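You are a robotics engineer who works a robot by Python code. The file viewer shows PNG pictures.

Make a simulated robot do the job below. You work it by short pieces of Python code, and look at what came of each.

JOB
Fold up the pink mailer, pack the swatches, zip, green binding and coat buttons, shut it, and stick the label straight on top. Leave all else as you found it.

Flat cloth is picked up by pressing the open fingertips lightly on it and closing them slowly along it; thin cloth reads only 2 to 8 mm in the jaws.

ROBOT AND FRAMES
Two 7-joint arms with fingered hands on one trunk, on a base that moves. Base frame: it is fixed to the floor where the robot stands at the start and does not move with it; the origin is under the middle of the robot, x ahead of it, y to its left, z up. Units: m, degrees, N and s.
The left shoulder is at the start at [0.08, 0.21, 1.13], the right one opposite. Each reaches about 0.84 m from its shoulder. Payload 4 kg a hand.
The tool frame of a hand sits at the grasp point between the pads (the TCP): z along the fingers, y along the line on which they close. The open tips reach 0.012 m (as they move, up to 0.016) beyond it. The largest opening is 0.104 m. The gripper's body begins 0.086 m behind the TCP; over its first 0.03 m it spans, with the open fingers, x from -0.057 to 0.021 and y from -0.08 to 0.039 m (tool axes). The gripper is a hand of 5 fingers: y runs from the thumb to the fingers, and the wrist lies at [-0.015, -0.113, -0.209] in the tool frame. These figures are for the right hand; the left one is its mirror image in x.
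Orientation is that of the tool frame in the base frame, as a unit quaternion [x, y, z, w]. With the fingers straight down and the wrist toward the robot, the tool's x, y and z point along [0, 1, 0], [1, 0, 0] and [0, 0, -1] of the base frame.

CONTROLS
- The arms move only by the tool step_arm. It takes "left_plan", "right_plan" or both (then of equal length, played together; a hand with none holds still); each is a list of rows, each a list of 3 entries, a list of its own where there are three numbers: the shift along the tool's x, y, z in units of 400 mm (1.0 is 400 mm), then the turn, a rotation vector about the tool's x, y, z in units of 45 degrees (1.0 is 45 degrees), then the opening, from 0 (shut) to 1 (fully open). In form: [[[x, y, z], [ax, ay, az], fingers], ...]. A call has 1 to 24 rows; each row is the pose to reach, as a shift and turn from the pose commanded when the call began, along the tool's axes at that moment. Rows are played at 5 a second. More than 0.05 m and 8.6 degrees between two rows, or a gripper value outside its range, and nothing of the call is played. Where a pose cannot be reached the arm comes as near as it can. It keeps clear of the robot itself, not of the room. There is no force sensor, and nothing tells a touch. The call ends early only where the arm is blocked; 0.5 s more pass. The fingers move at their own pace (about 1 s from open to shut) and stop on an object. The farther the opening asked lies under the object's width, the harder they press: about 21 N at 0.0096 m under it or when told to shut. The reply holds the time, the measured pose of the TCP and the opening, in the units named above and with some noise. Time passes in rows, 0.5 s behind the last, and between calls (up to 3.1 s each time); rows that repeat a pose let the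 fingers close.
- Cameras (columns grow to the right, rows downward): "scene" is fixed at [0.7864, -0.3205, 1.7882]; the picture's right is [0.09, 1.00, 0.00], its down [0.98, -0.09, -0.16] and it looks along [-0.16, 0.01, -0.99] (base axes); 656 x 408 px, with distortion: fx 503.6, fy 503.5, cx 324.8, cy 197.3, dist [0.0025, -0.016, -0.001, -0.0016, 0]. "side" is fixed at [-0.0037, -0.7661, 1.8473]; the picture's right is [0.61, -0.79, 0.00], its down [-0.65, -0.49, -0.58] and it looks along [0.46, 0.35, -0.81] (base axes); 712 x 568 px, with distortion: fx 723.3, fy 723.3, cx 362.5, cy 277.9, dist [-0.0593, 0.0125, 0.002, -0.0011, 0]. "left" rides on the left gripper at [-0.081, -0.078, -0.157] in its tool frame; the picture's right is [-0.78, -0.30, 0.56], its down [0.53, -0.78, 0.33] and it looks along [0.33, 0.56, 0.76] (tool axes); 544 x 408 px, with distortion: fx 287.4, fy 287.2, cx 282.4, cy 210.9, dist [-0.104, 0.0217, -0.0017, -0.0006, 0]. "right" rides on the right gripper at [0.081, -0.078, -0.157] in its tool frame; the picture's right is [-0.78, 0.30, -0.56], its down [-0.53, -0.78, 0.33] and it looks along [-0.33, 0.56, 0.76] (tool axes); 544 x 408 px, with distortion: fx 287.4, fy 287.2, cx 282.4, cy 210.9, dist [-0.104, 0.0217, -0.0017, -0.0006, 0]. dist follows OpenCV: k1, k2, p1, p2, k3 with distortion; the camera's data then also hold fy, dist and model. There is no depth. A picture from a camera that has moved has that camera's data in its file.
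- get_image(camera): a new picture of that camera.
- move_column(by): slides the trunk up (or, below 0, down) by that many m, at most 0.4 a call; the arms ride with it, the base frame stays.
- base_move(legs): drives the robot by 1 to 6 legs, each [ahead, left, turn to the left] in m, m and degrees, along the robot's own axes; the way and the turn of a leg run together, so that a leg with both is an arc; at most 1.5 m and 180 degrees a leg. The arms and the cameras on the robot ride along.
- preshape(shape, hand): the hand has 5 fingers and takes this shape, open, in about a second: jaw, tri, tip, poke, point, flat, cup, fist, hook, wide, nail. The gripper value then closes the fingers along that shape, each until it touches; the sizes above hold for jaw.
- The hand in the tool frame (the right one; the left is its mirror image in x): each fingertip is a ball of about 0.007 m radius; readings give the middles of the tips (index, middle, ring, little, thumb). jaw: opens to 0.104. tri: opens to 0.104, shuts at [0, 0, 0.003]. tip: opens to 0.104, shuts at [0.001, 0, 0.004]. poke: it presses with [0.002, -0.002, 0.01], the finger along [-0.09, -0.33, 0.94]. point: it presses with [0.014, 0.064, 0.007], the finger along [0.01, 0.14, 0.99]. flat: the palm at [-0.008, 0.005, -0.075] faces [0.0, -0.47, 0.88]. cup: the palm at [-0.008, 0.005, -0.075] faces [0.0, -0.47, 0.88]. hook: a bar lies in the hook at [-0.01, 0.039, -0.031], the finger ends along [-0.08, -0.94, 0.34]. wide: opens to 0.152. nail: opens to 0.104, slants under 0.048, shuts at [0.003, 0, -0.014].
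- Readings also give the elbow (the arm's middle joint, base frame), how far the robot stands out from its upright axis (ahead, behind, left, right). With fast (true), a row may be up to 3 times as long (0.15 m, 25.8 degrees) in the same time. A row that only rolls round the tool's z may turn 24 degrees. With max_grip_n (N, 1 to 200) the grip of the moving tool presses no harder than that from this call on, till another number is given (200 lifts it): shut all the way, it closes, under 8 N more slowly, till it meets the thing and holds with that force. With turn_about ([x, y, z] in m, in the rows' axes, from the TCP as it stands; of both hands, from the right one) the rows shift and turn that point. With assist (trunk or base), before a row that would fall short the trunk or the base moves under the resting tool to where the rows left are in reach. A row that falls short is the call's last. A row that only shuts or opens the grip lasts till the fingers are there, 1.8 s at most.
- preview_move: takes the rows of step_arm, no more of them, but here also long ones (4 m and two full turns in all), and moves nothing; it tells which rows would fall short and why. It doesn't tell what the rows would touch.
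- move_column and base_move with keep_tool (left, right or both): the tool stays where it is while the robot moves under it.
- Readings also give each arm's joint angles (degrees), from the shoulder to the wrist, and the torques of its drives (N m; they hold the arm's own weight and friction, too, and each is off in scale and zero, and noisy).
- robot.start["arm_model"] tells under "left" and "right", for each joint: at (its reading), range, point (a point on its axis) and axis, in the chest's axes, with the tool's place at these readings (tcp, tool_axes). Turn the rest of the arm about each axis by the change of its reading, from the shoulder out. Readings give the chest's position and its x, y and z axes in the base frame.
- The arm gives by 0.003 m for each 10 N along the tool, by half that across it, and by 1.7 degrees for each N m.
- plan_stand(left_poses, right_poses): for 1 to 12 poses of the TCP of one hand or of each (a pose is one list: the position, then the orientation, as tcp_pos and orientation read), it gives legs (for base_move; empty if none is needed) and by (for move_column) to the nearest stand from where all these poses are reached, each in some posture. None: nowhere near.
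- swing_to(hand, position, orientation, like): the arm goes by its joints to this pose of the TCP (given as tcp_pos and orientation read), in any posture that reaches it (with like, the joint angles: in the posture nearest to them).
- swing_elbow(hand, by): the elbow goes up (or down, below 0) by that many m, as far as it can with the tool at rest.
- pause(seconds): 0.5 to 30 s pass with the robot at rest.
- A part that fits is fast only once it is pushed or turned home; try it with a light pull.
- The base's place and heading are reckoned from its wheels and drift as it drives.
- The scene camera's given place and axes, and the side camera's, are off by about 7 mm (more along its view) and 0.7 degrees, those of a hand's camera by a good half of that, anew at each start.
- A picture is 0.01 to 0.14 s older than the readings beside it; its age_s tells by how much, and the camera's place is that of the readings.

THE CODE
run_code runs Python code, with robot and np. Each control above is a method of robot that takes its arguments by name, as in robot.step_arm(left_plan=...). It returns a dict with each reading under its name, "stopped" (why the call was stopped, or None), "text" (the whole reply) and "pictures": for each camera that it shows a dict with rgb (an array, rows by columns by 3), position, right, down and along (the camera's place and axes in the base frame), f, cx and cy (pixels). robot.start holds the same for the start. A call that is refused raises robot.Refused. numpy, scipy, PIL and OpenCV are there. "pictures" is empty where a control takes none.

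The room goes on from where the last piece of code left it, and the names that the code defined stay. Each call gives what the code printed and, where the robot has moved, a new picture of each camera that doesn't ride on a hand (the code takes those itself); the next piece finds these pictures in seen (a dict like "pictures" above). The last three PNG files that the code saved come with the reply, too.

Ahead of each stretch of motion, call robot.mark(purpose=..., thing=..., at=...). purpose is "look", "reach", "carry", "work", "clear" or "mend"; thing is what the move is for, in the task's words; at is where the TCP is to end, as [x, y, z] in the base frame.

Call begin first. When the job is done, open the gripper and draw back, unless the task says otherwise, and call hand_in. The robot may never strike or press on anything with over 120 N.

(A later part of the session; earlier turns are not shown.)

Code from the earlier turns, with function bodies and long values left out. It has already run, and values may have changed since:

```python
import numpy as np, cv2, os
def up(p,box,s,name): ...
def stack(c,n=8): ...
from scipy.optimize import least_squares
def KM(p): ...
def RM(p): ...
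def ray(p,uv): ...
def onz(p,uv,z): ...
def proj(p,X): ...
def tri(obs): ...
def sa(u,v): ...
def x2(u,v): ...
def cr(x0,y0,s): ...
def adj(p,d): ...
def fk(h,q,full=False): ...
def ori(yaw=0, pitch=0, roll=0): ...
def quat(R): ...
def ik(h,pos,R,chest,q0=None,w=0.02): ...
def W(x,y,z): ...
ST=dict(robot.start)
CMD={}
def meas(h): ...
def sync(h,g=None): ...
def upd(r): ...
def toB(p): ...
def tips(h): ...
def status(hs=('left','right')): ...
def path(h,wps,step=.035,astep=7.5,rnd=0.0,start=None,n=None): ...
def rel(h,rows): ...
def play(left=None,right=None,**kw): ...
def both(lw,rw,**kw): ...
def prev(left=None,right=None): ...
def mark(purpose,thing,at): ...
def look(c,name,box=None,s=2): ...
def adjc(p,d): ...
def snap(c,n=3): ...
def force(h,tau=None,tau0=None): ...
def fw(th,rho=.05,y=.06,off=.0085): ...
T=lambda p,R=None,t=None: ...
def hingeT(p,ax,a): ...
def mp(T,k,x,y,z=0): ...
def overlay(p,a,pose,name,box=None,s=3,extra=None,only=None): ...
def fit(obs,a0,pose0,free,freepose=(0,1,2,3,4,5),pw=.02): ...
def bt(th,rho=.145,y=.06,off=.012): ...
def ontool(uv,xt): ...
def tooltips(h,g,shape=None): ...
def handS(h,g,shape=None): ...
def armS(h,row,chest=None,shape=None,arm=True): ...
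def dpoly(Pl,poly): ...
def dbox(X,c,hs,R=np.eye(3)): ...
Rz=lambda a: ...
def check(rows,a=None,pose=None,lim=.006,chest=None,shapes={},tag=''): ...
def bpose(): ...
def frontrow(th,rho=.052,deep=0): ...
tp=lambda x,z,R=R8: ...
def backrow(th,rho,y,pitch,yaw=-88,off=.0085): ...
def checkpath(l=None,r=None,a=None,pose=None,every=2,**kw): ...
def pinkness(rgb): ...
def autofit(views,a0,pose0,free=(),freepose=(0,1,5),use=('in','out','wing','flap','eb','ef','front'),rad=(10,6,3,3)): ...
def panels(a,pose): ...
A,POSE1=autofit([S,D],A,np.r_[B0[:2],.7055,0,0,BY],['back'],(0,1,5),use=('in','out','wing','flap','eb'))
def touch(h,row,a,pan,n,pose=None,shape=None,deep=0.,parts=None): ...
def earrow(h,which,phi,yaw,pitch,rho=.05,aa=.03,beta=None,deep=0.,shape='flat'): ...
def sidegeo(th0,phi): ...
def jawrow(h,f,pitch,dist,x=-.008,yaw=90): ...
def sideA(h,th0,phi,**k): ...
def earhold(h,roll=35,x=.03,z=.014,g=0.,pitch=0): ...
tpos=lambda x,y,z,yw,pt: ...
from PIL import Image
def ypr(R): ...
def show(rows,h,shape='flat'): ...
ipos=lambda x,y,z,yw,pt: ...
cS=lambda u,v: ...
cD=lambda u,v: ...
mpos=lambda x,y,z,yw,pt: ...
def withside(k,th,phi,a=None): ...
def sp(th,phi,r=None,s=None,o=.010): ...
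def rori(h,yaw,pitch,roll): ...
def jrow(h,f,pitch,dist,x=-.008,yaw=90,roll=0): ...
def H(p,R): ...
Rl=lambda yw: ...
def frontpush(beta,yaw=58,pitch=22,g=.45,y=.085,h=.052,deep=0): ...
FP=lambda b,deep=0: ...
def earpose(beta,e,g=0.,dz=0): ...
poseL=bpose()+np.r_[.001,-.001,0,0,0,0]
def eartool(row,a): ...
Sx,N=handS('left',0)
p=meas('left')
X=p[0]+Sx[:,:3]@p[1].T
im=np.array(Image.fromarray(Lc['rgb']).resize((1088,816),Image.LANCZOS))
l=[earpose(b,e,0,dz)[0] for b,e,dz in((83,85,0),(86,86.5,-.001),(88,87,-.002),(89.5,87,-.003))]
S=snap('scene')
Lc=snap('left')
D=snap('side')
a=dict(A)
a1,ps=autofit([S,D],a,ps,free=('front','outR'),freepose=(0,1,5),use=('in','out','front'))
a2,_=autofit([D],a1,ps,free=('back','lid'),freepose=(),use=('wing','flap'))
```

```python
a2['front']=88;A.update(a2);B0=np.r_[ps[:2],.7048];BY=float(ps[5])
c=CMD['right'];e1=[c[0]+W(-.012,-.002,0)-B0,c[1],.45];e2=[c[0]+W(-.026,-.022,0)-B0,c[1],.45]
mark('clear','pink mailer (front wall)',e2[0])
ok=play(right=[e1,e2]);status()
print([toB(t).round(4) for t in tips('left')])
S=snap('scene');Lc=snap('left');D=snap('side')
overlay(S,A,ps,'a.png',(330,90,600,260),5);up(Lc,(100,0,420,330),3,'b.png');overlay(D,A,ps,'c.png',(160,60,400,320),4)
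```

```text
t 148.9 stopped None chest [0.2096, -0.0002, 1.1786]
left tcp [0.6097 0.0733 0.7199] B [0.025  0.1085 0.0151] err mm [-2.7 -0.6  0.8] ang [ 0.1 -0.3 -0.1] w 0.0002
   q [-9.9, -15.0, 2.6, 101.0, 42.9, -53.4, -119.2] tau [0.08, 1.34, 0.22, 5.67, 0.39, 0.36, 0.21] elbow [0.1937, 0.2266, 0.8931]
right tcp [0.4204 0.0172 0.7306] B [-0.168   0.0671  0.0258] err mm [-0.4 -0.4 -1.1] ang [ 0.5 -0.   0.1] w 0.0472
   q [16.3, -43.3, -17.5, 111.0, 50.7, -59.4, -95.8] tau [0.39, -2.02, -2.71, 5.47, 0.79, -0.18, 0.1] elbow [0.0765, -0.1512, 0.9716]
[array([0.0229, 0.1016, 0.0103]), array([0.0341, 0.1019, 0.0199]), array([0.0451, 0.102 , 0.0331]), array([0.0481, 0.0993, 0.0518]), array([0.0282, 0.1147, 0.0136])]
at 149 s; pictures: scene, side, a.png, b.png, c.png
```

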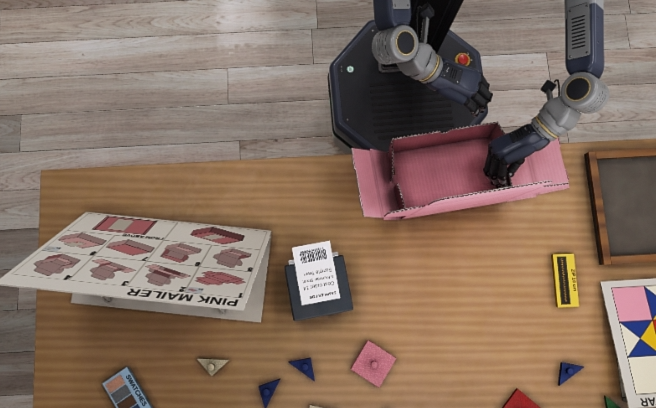

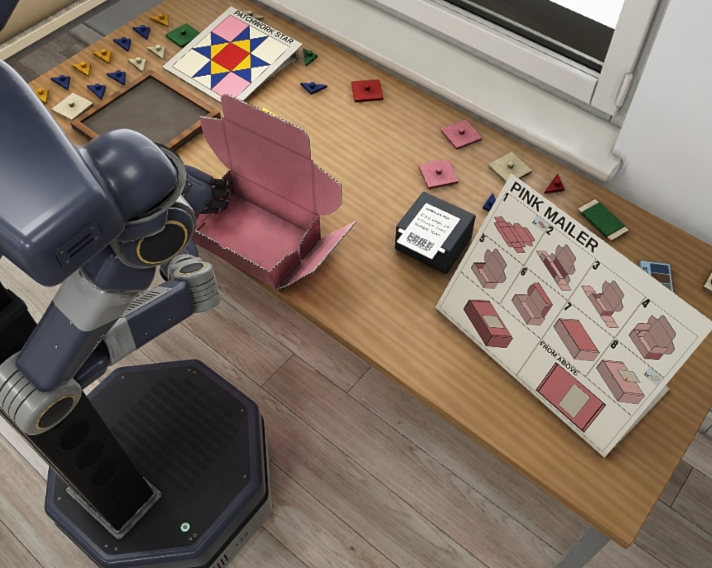

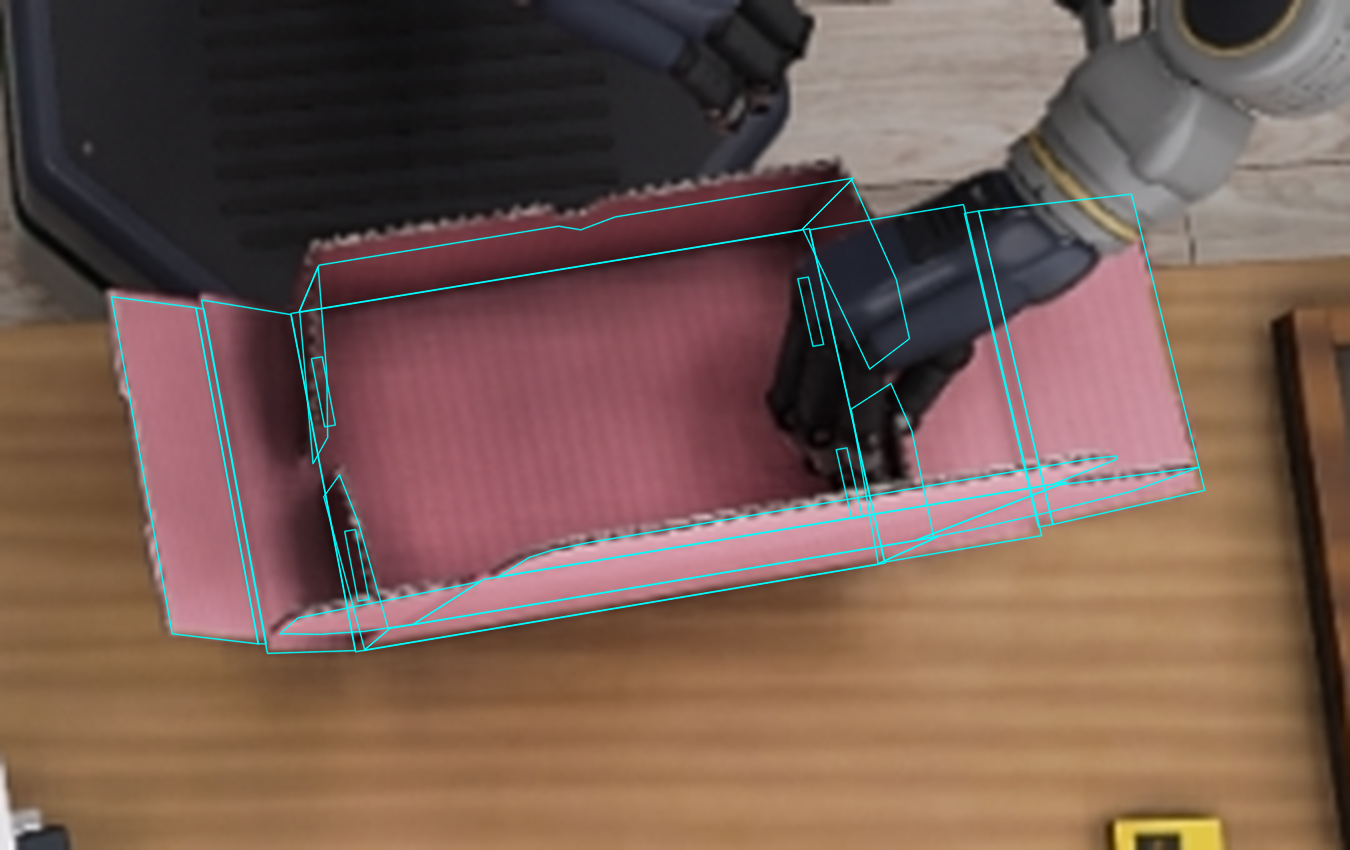

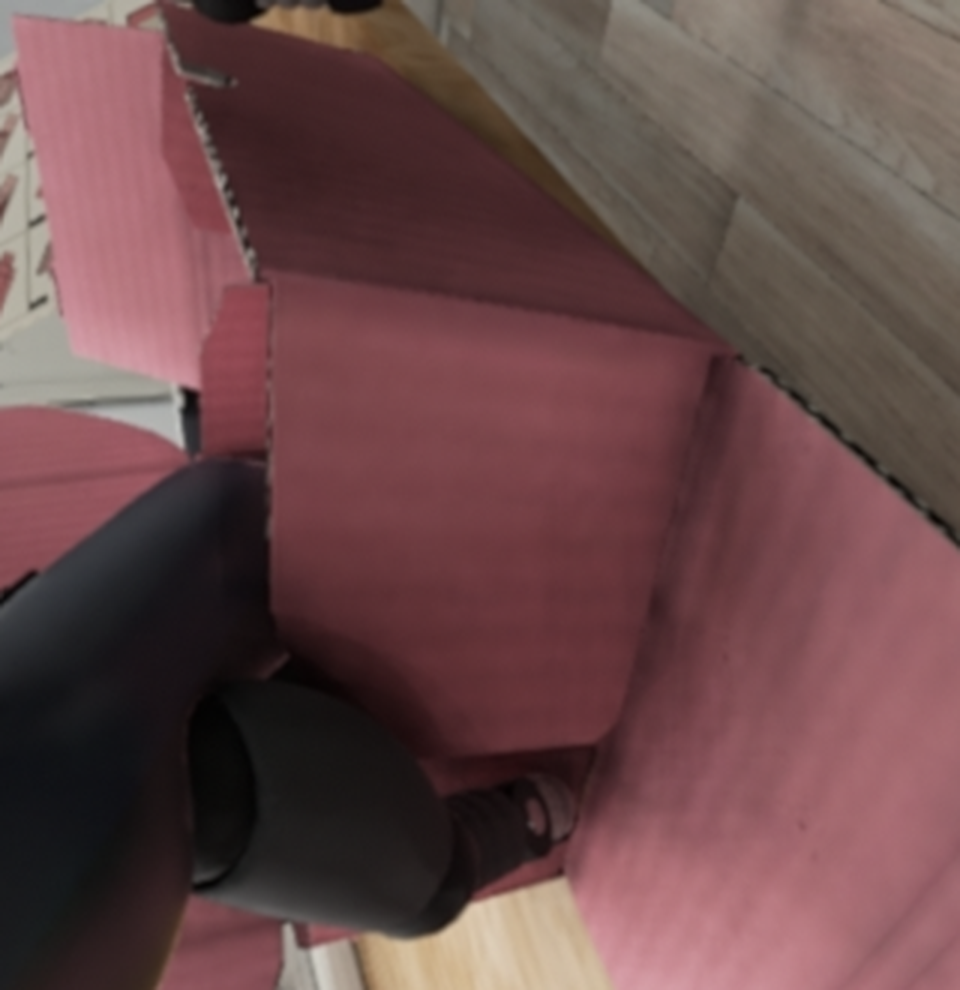

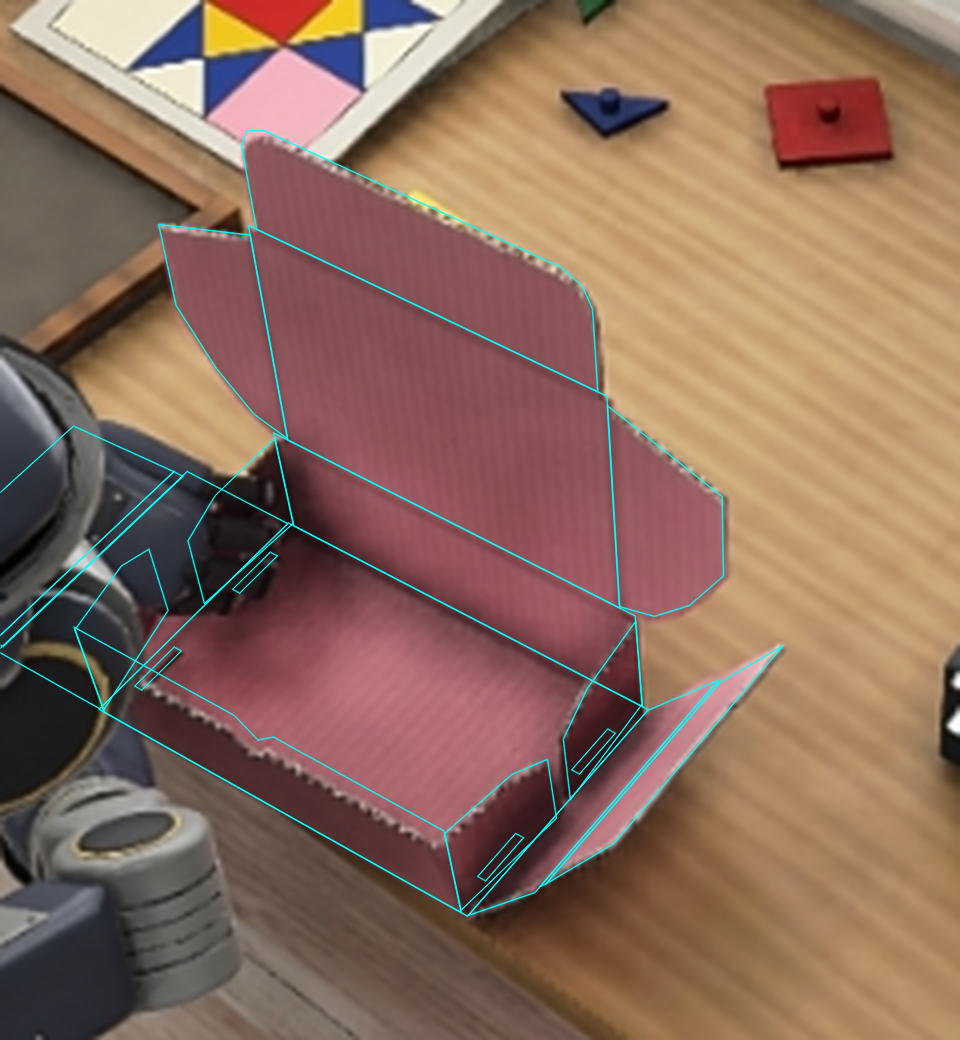

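```python
A['front']=83;A['outR']=50.5;B0=B0+[-.001,-.002,0]
def solve_row(h,th,ph,r,thumb=None,pitch=None,g=None,yaw=80,roll=8,x=-.008,ztip=None,deep=0.,a0=None):
    s=1 if h=='left' else -1;k='L' if s>0 else 'R';a=withside(k,th,ph,a0);T_,P=panels(a,bpose());Ti=T_['in'+k];F=sidegeo(th,ph)[1](r)
    def mk(v):
        R=rori(h,yaw,v[2]*100,roll);return [W(x,s*v[0],v[1]),R,float(v[3])]
    def f(v):
        row=mk(v);t=np.array([toB(q) for q in row[0]+tooltips(h,row[2],'jaw')@row[1].T]);m=(t[0]+t[1])/2
        e=[s*m[1]-F[0],m[2]-(F[1] if ztip is None else ztip)]
        e+=[s*t[4,1]-thumb[0],t[4,2]-thumb[1]] if thumb else [v[2]-pitch/100,v[3]-g]
        return np.array(e)*1000
    row=mk(least_squares(f,[.12,.07,.2,.5]).x)
    n=-Ti[:3,2] if ztip is None else Rz(BY)@np.array([0,s,0.])
    S_,N,_=armS(h,row,shape='jaw',arm=False);S_=S_[[not q.startswith(('thumb','cam','wrist')) for q in N]]
    for d in np.arange(.05,-.03,-.00025):
        q=(S_[:,:3]+n*d-Ti[:3,3])@Ti[:3,:3];q[:,2]+=.0014
        if (dpoly(q,P['in'+k])-S_[:,3]-0*.0014).min()<=0: break
    if thumb:
        F=F+(d-deep)*np.array([s*toB(B0+n)[1],n[2]]);row=mk(least_squares(f,[.12,.07,.2,.5]).x)
    else: row[0]=row[0]+n*(d-deep)
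    return row,a
KR=[dict(th=50.5,ph=5,r=.05,ztip=.098,pitch=30,g=.5,yaw=62,roll=10,deep=-.01),dict(th=60,ph=11,r=.05,ztip=.107,pitch=30,g=.5,yaw=63,roll=10),dict(th=70,ph=20,r=.05,ztip=.116,pitch=30,g=.5,yaw=66,roll=10),
 dict(th=84,ph=35,r=.055,pitch=30,g=.52,yaw=70,roll=10),dict(th=88,ph=60,r=.053,thumb=(.142,.072),yaw=75,roll=10),dict(th=89,ph=90,r=.05,thumb=(.130,.056),yaw=80,roll=8),
 dict(th=90,ph=115,r=.048,thumb=(.127,.049),yaw=84,roll=6),dict(th=90,ph=140,r=.046,thumb=(.1265,.042),yaw=87,roll=4),dict(th=90,ph=160,r=.045,thumb=(.1265,.035),yaw=89,roll=2),dict(th=90,ph=176,r=.045,thumb=(.1265,.029),yaw=90,roll=0)]
RR=[];RA=[]
for k in KR:
    row,a=solve_row('right',**k);RR.append(row);RA.append(a)
    print(toB(row[0]).round(3),ypr(row[1]),round(row[2],2),ik('right',row[0],row[1],np.array(ST['chest position']),[-20,0,60,90,50,-100,-100])[0],end=' ');check({'right':row},a,bpose(),lim=.008,tag=k['ph'])
```

```text
[-0.008 -0.253  0.082] [62. 35. -9.] 0.5 [  41.   15.   13.   74.   66. -114. -110.] 5 right IK [  49.   15.    2.   74.   69. -112. -109.] 0.0 0.0
[-0.008 -0.215  0.091] [63. 35. -9.] 0.5 [  20.   11.   32.   81.   65. -114. -107.] 11 r/inR:index+1,middle+5,indexTip+6
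[-0.008 -0.183  0.1  ] [66. 34. -9.] 0.5 [   3.    9.   44.   86.   64. -114. -105.] 20 r/inR:indexTip+1,index+2,middle+6
[-0.008 -0.137  0.115] [70. 33. -9.] 0.52 [ -20.    8.   60.   92.   65. -112. -101.] 35 r/inR:indexTip+1,middleTip+7
[-0.008 -0.111  0.096] [ 75.  34. -10.] 0.6 [ -23.    7.   58.   88.   65. -110. -105.] 60 r/inR:indexTip+1,middleTip+6
[-0.008 -0.098  0.074] [80. 26. -8.] 0.56 [ -25.    8.   54.   89.   56. -109. -104.] 90 r/efR:thumbTip+0 | r/outR:thumbTip+2 | r/inR:indexTip+1,middleTip+3
[-0.008 -0.095  0.059] [84. 13. -6.] 0.49 [ -28.    9.   49.   92.   44. -107. -101.] 115 r/efR:thumbTip-3,thumb+5 | r/outR:thumbTip+0,thumb+8 | r/inR:indexTip+1,middleTip+2,ringTip+6
[-0.008 -0.099  0.046] [87.  3. -4.] 0.38 [ -30.   11.   45.   93.   33. -106.  -99.] 140 r/efR:thumbTip-3,thumb+3 | r/outR:thumbTip-0,thumb+6 | r/inR:middleTip+1,indexTip+2,ringTip+5
[-0.008 -0.105  0.037] [89. -2. -2.] 0.26 [ -30.   12.   43.   91.   27. -107. -100.] 160 r/efR:thumbTip-3,thumb+3 | r/outR:thumbTip-0,thumb+6 | r/inR:middleTip+1,indexTip+2,ringTip+4
[-0.008 -0.111  0.031] [90. -4. -0.] 0.15 [ -28.   14.   42.   89.   23. -108. -101.] 176 r/efR:thumbTip-3,thumb+3 | r/outR:thumbTip-0,thumb+6 | r/inR:middleTip+1,indexTip+1,ringTip+3,littleTip+6
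at 149 s; pictures: none, as the robot has not moved
```

```python
for k,(yw,ro,pt) in zip(KR,[(52,15,26),(54,15,26),(58,15,27),(64,15,28),(71,14,None),(78,12,None),(83,9,None),(87,6,None),(89,4,None),(90,3,None)]):
    k.update(yaw=yw,roll=ro,x=-.014 if yw<75 else -.009)
    if pt: k['pitch']=pt
A['efR']=88;A['ebR']=88
def mkroll(h,KR):
    RR=[];RA=[]
    for k in KR:
        row,a=solve_row(h,**k);RR.append(row);RA.append(a)
        print(toB(row[0]).round(3),ypr(row[1]),round(row[2],2),ik(h,row[0],row[1],np.array(ST['chest position']),[-20,0,60,90,50,-100,-100])[0],end=' ');check({h:row},a,bpose(),lim=.006,tag=k['ph'])
    return RR,RA
RR,RA=mkroll('right',KR)
c=CMD['right']
rw=[[W(-.178,-.06,.035),ori(BY+60,22),.45],[W(-.165,-.2,.06),ori(BY+56,26),.5],[W(-.10,-.272,.076),RR[0][1],.5],[RR[0][0]+W(-.02,-.012,0)-B0,RR[0][1],.5],RR[0]]
r_=path('right',rw,step=.04,rnd=.8);print(len(r_))
for i,row in enumerate(r_): check({'right':row},A,bpose(),lim=.015,tag=i)
```

```text
[-0.014 -0.252  0.082] [ 51.  35. -12.] 0.5 [  -1.   12.   66.   83.   59. -114. -113.] 5 
[-0.014 -0.216  0.091] [ 53.  35. -12.] 0.5 [ -14.    4.   67.   89.   68. -106. -107.] 11 r/inR:index+1
[-0.014 -0.182  0.1  ] [ 57.  35. -13.] 0.5 [ -18.   -1.   61.   93.   74. -101. -104.] 20 r/inR:index+1,indexTip+1
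[-0.014 -0.137  0.114] [ 63.  35. -13.] 0.52 [ -21.   -5.   54.   98.   76.  -98. -101.] 35 r/inR:indexTip+1
[-0.014 -0.111  0.096] [ 70.  35. -13.] 0.6 [ -24.   -2.   54.   92.   74. -101. -106.] 60 r/inR:indexTip+1
[-0.009 -0.097  0.074] [ 78.  26. -12.] 0.57 [ -27.    3.   54.   91.   62. -103. -106.] 90 r/efR:thumbTip+5 | r/outR:thumbTip+2 | r/inR:indexTip+1,middleTip+4
[-0.009 -0.095  0.059] [83. 13. -9.] 0.49 [ -30.    6.   50.   94.   47. -103. -102.] 115 r/efR:thumbTip+2 | r/outR:thumbTip+0 | r/inR:indexTip+1,middleTip+3
[-0.009 -0.099  0.046] [87.  3. -6.] 0.37 [ -31.    9.   46.   94.   35. -104. -100.] 140 r/efR:thumbTip+1 | r/outR:thumbTip-0 | r/inR:indexTip+1,middleTip+2,ringTip+5
[-0.009 -0.105  0.037] [89. -3. -4.] 0.26 [ -31.   10.   44.   93.   28. -105. -100.] 160 r/efR:thumbTip+1 | r/outR:thumbTip-0,thumb+6 | r/inR:indexTip+1,middleTip+1,ringTip+4
[-0.009 -0.111  0.031] [90. -5. -3.] 0.15 [ -30.   11.   43.   92.   25. -105. -101.] 176 r/efR:thumbTip+1 | r/outR:thumbTip-0,thumb+6 | r/inR:indexTip+1,middleTip+1,ringTip+3
12
0 
1 
2 
3 
4 
5 
6 right IK [  18.  -15.   40.  100.   69. -114. -106.] 0.0 0.0
7 right IK [   2.  -12.   58.   95.   73. -114. -108.] 0.0 0.0
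8 
9 
10 right IK [  51.    5.   11.   84.   70. -112. -111.] 0.0 0.0
11 r/inR:index+10
at 149 s; pictures: none, as the robot has not moved
```

```python
KR[0]['yaw']=46;KR[1]['yaw']=50;KR[2]['yaw']=56
RR,RA=mkroll('right',KR[:3]);RR2,RA2=mkroll('right',KR[3:]);RR+=RR2;RA+=RA2
rw=[[W(-.178,-.06,.035),rori('right',58,20,4),.45],[W(-.17,-.2,.055),rori('right',46,21,12),.5],[W(-.10,-.275,.074),rori('right',44,24,15),.5],[RR[0][0]+W(-.02,-.012,0)-B0,RR[0][1],.5],RR[0]]
r_=path('right',rw,step=.04,rnd=.8);print(len(r_))
for i,row in enumerate(r_): check({'right':row},A,bpose(),lim=.015,tag=i)
mark('reach','pink mailer (right side wall)',RR[0][0])
ok=play(right=r_);status()
S=snap('scene');Rc=snap('right');D=snap('side')
overlay(S,A,bpose(),'a.png',(300,90,600,260),4);overlay(Rc,A,bpose(),'b.png',None,2)
```

```text
[-0.014 -0.251  0.081] [ 45.  37. -11.] 0.5 [  -9.    6.   70.   86.   67. -106. -108.] 5 
[-0.014 -0.215  0.091] [ 49.  36. -11.] 0.5 [ -15.   -2.   63.   91.   75.  -98. -104.] 11 r/inR:index+1
[-0.014 -0.182  0.1  ] [ 55.  36. -12.] 0.5 [ -17.   -4.   59.   94.   76.  -98. -103.] 20 r/inR:index+1,indexTip+2
[-0.014 -0.137  0.114] [ 63.  35. -13.] 0.52 [ -21.   -5.   54.   98.   76.  -98. -101.] 35 r/inR:indexTip+1
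[-0.014 -0.111  0.096] [ 70.  35. -13.] 0.6 [ -24.   -2.   54.   92.   74. -101. -106.] 60 r/inR:indexTip+1
[-0.009 -0.097  0.074] [ 78.  26. -12.] 0.57 [ -27.    3.   54.   91.   62. -103. -106.] 90 r/efR:thumbTip+5 | r/outR:thumbTip+2 | r/inR:indexTip+1,middleTip+4
[-0.009 -0.095  0.059] [83. 13. -9.] 0.49 [ -30.    6.   50.   94.   47. -103. -102.] 115 r/efR:thumbTip+2 | r/outR:thumbTip+0 | r/inR:indexTip+1,middleTip+3
[-0.009 -0.099  0.046] [87.  3. -6.] 0.37 [ -31.    9.   46.   94.   35. -104. -100.] 140 r/efR:thumbTip+1 | r/outR:thumbTip-0 | r/inR:indexTip+1,middleTip+2,ringTip+5
[-0.009 -0.105  0.037] [89. -3. -4.] 0.26 [ -31.   10.   44.   93.   28. -105. -100.] 160 r/efR:thumbTip+1 | r/outR:thumbTip-0,thumb+6 | r/inR:indexTip+1,middleTip+1,ringTip+4
[-0.009 -0.111  0.031] [90. -5. -3.] 0.15 [ -30.   11.   43.   92.   25. -105. -101.] 176 r/efR:thumbTip+1 | r/outR:thumbTip-0,thumb+6 | r/inR:indexTip+1,middleTip+1,ringTip+3
12
0 
1 
2 
3 
4 
5 
6 
7 right IK [  38.  -14.   32.   97.   72. -112. -114.] 0.0 0.0
8 right IK [  43.   -6.   29.   92.   70. -114. -113.] 0.0 0.0
9 
10 
11 r/inR:index+11
t 151.9 stopped None chest [0.2103, -0.0, 1.1801]
left tcp [0.6103 0.0733 0.72  ] B [0.0268 0.1104 0.0152] err mm [-2.1 -0.6  0.9] ang [ 0.1 -0.4 -0. ] w 0.0
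   q [-9.9, -15.1, 2.6, 100.9, 43.0, -53.2, -119.4] tau [-0.08, 1.93, -0.02, 4.88, 0.48, 0.19, 0.15] elbow [0.1927, 0.2254, 0.8945]
right tcp [ 0.6    -0.2909  0.781 ] B [-0.0114 -0.252   0.0762] err mm [ 2.7 -1.  -5. ] ang [0.2 0.3 0.2] w 0.052
   q [-10.6, 8.0, 73.7, 84.4, 64.4, -107.4, -109.8] tau [0.34, 3.23, -0.61, 5.11, 1.08, -0.4, 0.03] elbow [0.3216, -0.182, 0.8835]
at 152 s; pictures: scene, side, a.png, b.png
```

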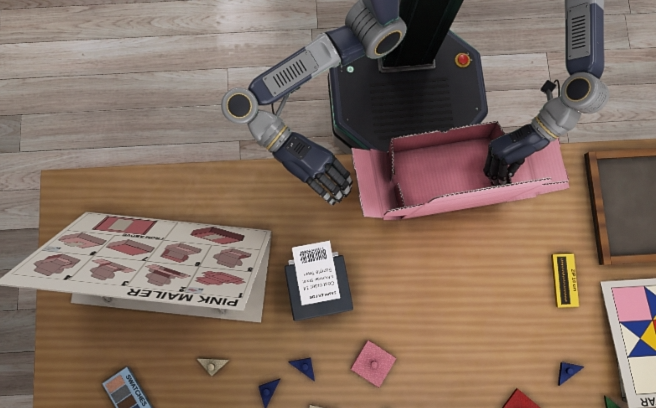

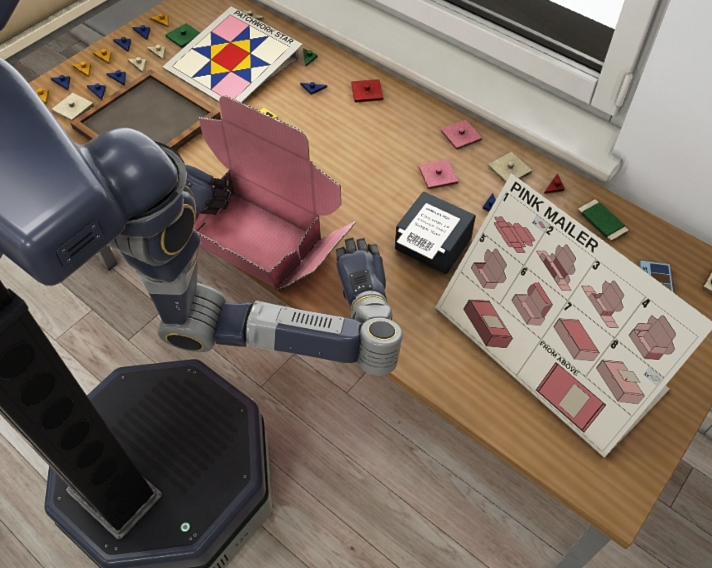

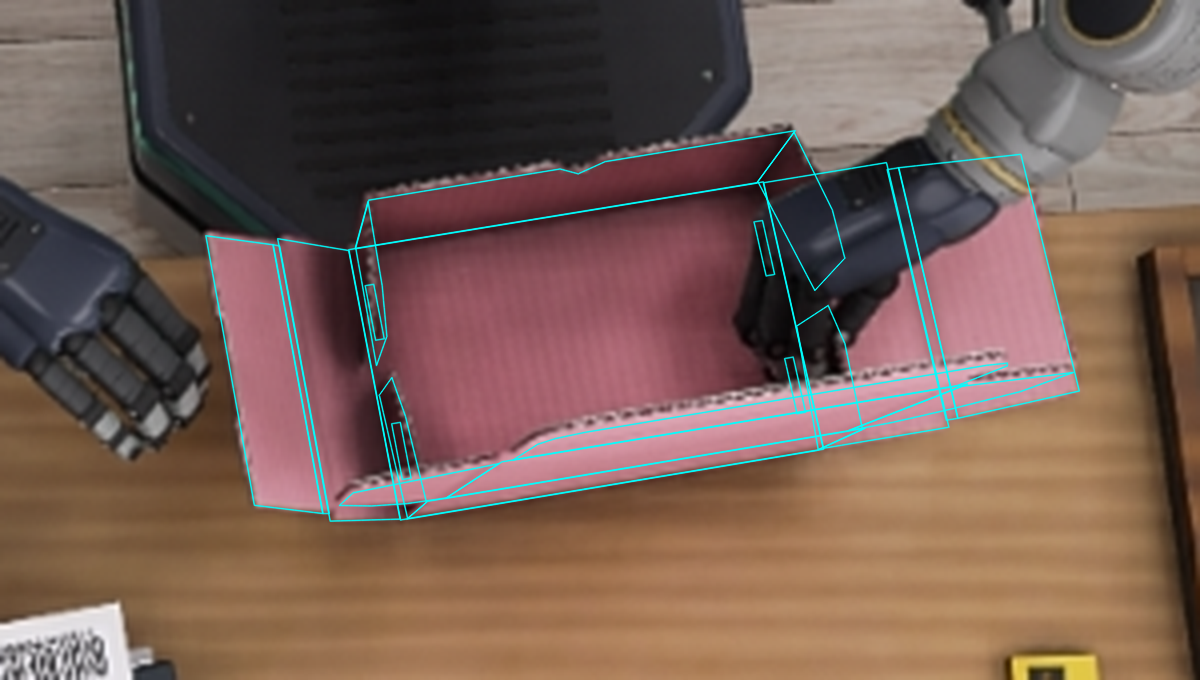

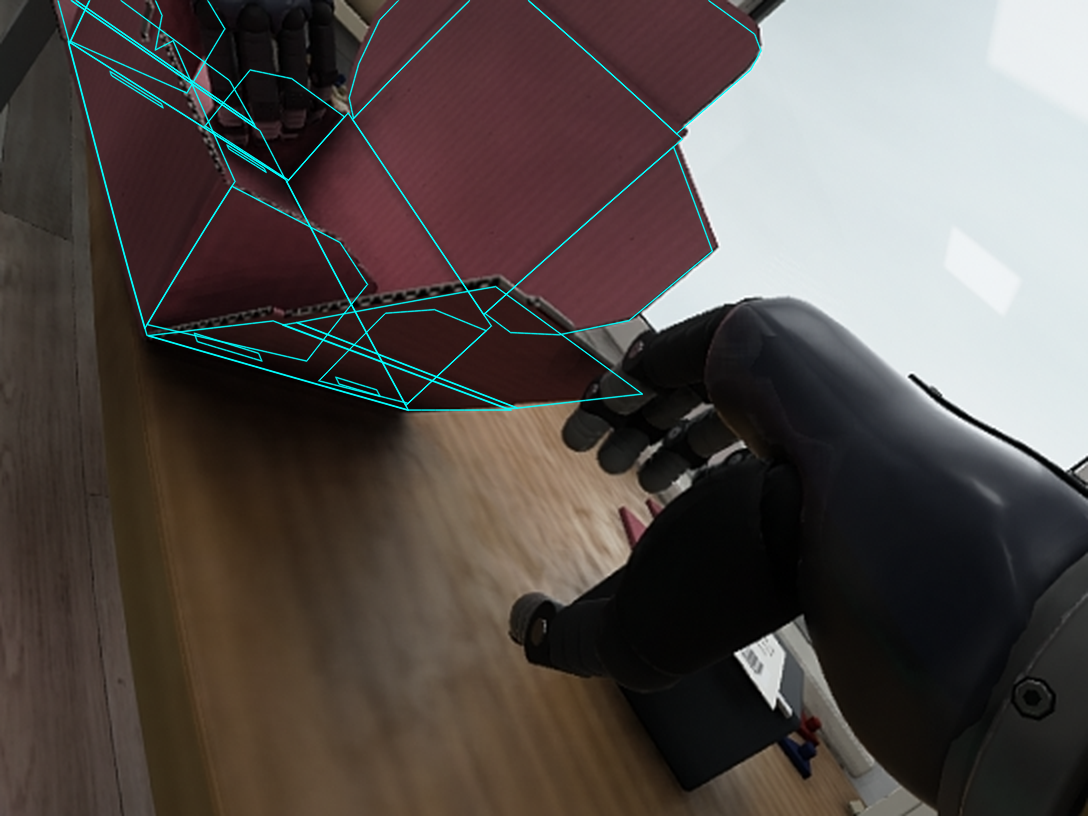

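```python
off=np.array([-.001,0,.003])
sh=lambda rows,o:[[r[0]+o,r[1],r[2]] for r in rows]
r_=path('right',sh(RR[1:5],off),step=.016,astep=5,rnd=.5);print(len(r_))
mark('work','pink mailer (right side wall)',r_[-1][0])
ok=play(right=r_);status()
print([toB(t).round(4) for t in tips('right')])
S=snap('scene');Rc=snap('right');D=snap('side');Lc=snap('left')
a=RA[4]
overlay(S,a,bpose(),'a.png',(300,90,600,260),4);overlay(Rc,a,bpose(),'b.png',None,2);overlay(D,a,bpose(),'c.png',(160,60,400,320),4)
```

```text
10
t 154.3 stopped None chest [0.2104, 0.0001, 1.1801]
left tcp [0.6116 0.0734 0.7197] B [0.0281 0.1104 0.0149] err mm [-0.8 -0.5  0.6] ang [ 0.  -0.4  0.3] w 0.0001
   q [-9.9, -15.0, 2.7, 100.9, 43.1, -53.2, -119.3] tau [-0.65, 1.77, -0.64, 4.88, 0.65, -0.03, 0.12] elbow [0.1946, 0.2267, 0.8953]
right tcp [ 0.5855 -0.1518  0.803 ] B [-0.0152 -0.1121  0.0982] err mm [-0.1 -1.2 -0.8] ang [0.5 0.  0.2] w 0.0626
   q [-28.7, -2.1, 58.9, 92.6, 74.8, -101.1, -105.6] tau [-0.39, 2.12, -0.47, 5.26, 1.07, -0.23, 0.13] elbow [0.2591, -0.2068, 0.881]
[array([-0.0123, -0.075 ,  0.117 ]), array([ 0.0024, -0.0825,  0.1193]), array([ 0.0166, -0.0892,  0.1271]), array([ 0.0258, -0.0987,  0.1409]), array([-0.0195, -0.1419,  0.0737])]
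at 154 s; pictures: scene, side, a.png, b.png, c.png
```

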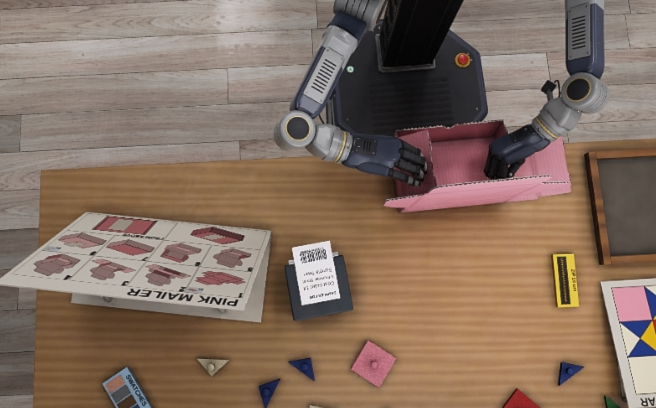

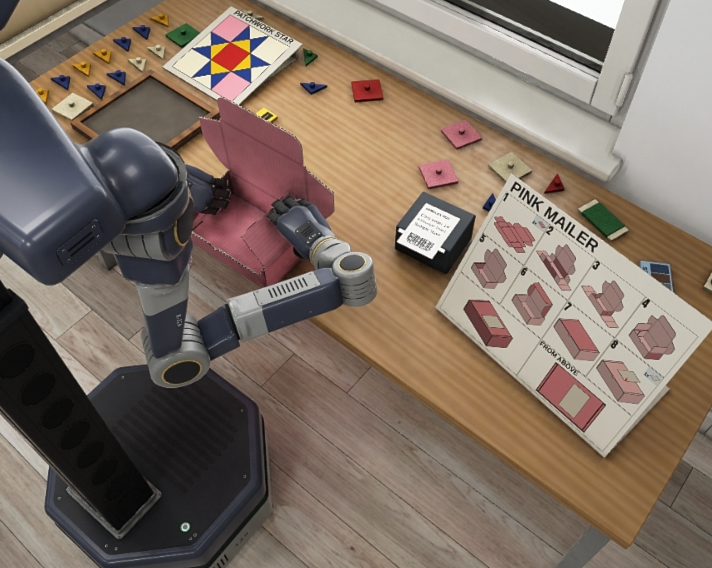

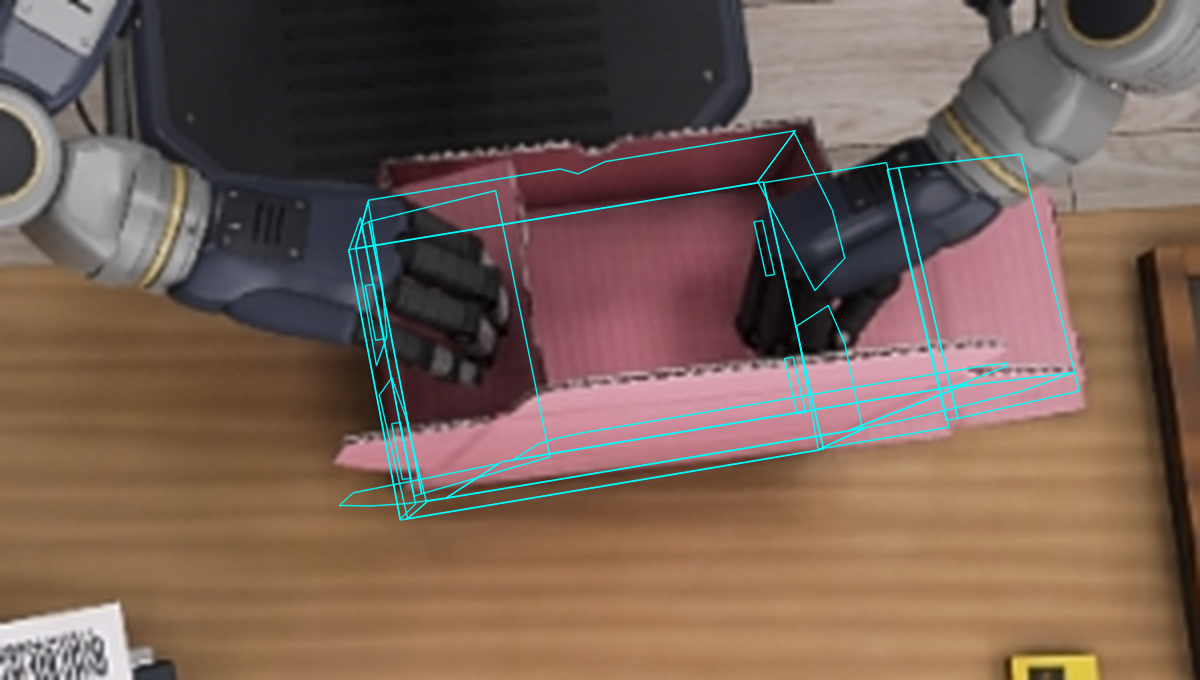

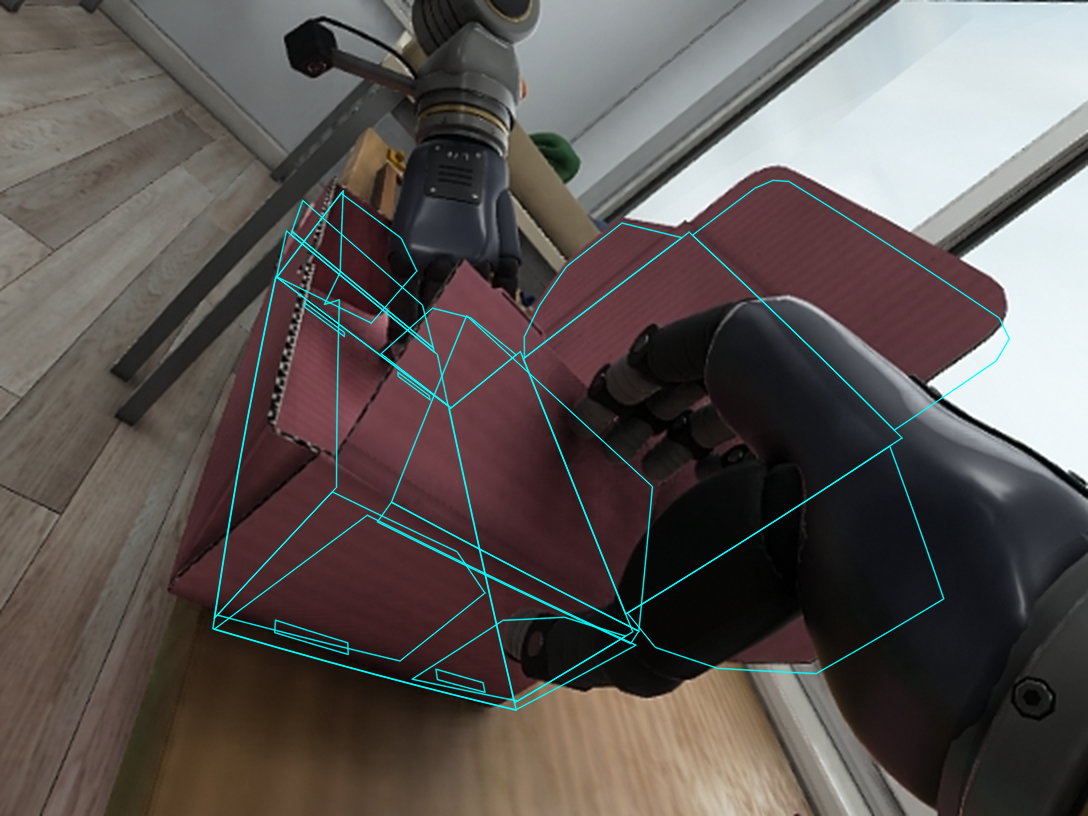

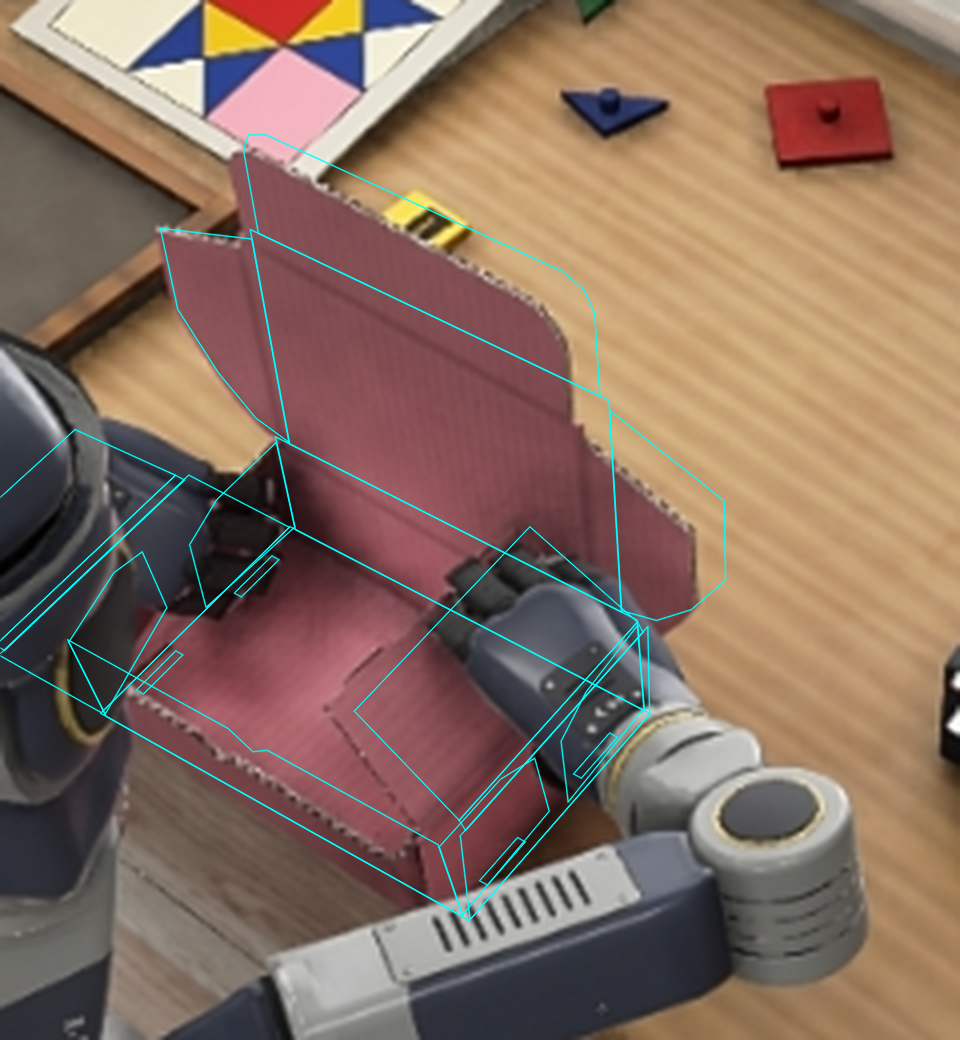

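```python
cS=cr(300,90,4);cD=cr(160,60,4)
obs=[(Rc,x2(175,588),('base',-.078,-.118,-.002)),(Rc,x2(322,452),('outR',-.0755,-.187,-.002)),(Rc,x2(465,262),('inR',-.0678,-.262,-.0014)),(Rc,x2(272,428),('front',-.145,-.1133,-.002)),(Rc,x2(337,183),('front',-.145,.1133,-.0014)),
(S,cS(513,162),('inR',-.0678,-.262,-.0014)),(S,cS(1084,408),('inL',.0678,.262,0)),(S,cS(950,437),('outL',.0755,.187,0)),(S,cS(384,162),('front',-.145,-.1133,-.0014)),(S,cS(812,120),('front',-.145,.1133,-.0014)),
(D,cD(326,710),('inR',-.0678,-.262,-.0014)),(D,cD(158,229),('wingL',.261,.166,-.0014)),(D,cD(695,528),('wingR',.261,-.166,-.0014)),(D,cD(249,243),('wingL',.284,.104,-.0014))]
a=withside('R',93,48);p0=bpose();p0[5]-=4.5
def fitside(obs,a,p0,k,free,freepose=(0,1,5),pw=.02):
    def unp(x):
        b=dict(a);ps=np.array(p0,float)
        for i,n in enumerate(free):
            if n=='phi': b['rib'+k]=b['in'+k]=x[i]/2
            else: b[n]=x[i]
        for i,j in enumerate(freepose): ps[j]=x[len(free)+i]/(1000 if j<3 else 1)
        return b,ps
    x0=np.array([a['rib'+k]+a['in'+k] if n=='phi' else a[n] for n in free]+[p0[j]*(1000 if j<3 else 1) for j in freepose],float)
    def f(x):
        T_,_=panels(*unp(x));return np.r_[np.concatenate([proj(p,mp(T_,*m))[0]-uv for p,uv,m in obs]),pw*(x-x0)]
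    s=least_squares(f,x0,loss='soft_l1');b,ps=unp(s.x)
    print(dict(zip(free,s.x.round(1))),ps,'res',np.abs(s.fun[:2*len(obs)].reshape(-1,2)).max(1).round(1));return b,ps
a2,ps=fitside(obs,a,p0,'R',('outR','phi','front','back'))
overlay(S,a2,ps,'a.png',(300,90,600,260),4);overlay(Rc,a2,ps,'b.png',None,2);overlay(Lc,a2,ps,'c.png',None,2)
```

```text
{'outR': np.float64(93.5), 'phi': np.float64(44.6), 'front': np.float64(80.1), 'back': np.float64(92.0)} [ 0.5849 -0.0344  0.7048  0.      0.      0.6156] res [6.2 1.1 0.6 1.3 1.7 0.5 0.2 0.1 0.5 0.1 1.6 0.8 0.4 0.7]
at 154 s; pictures: a.png, b.png, c.png
```

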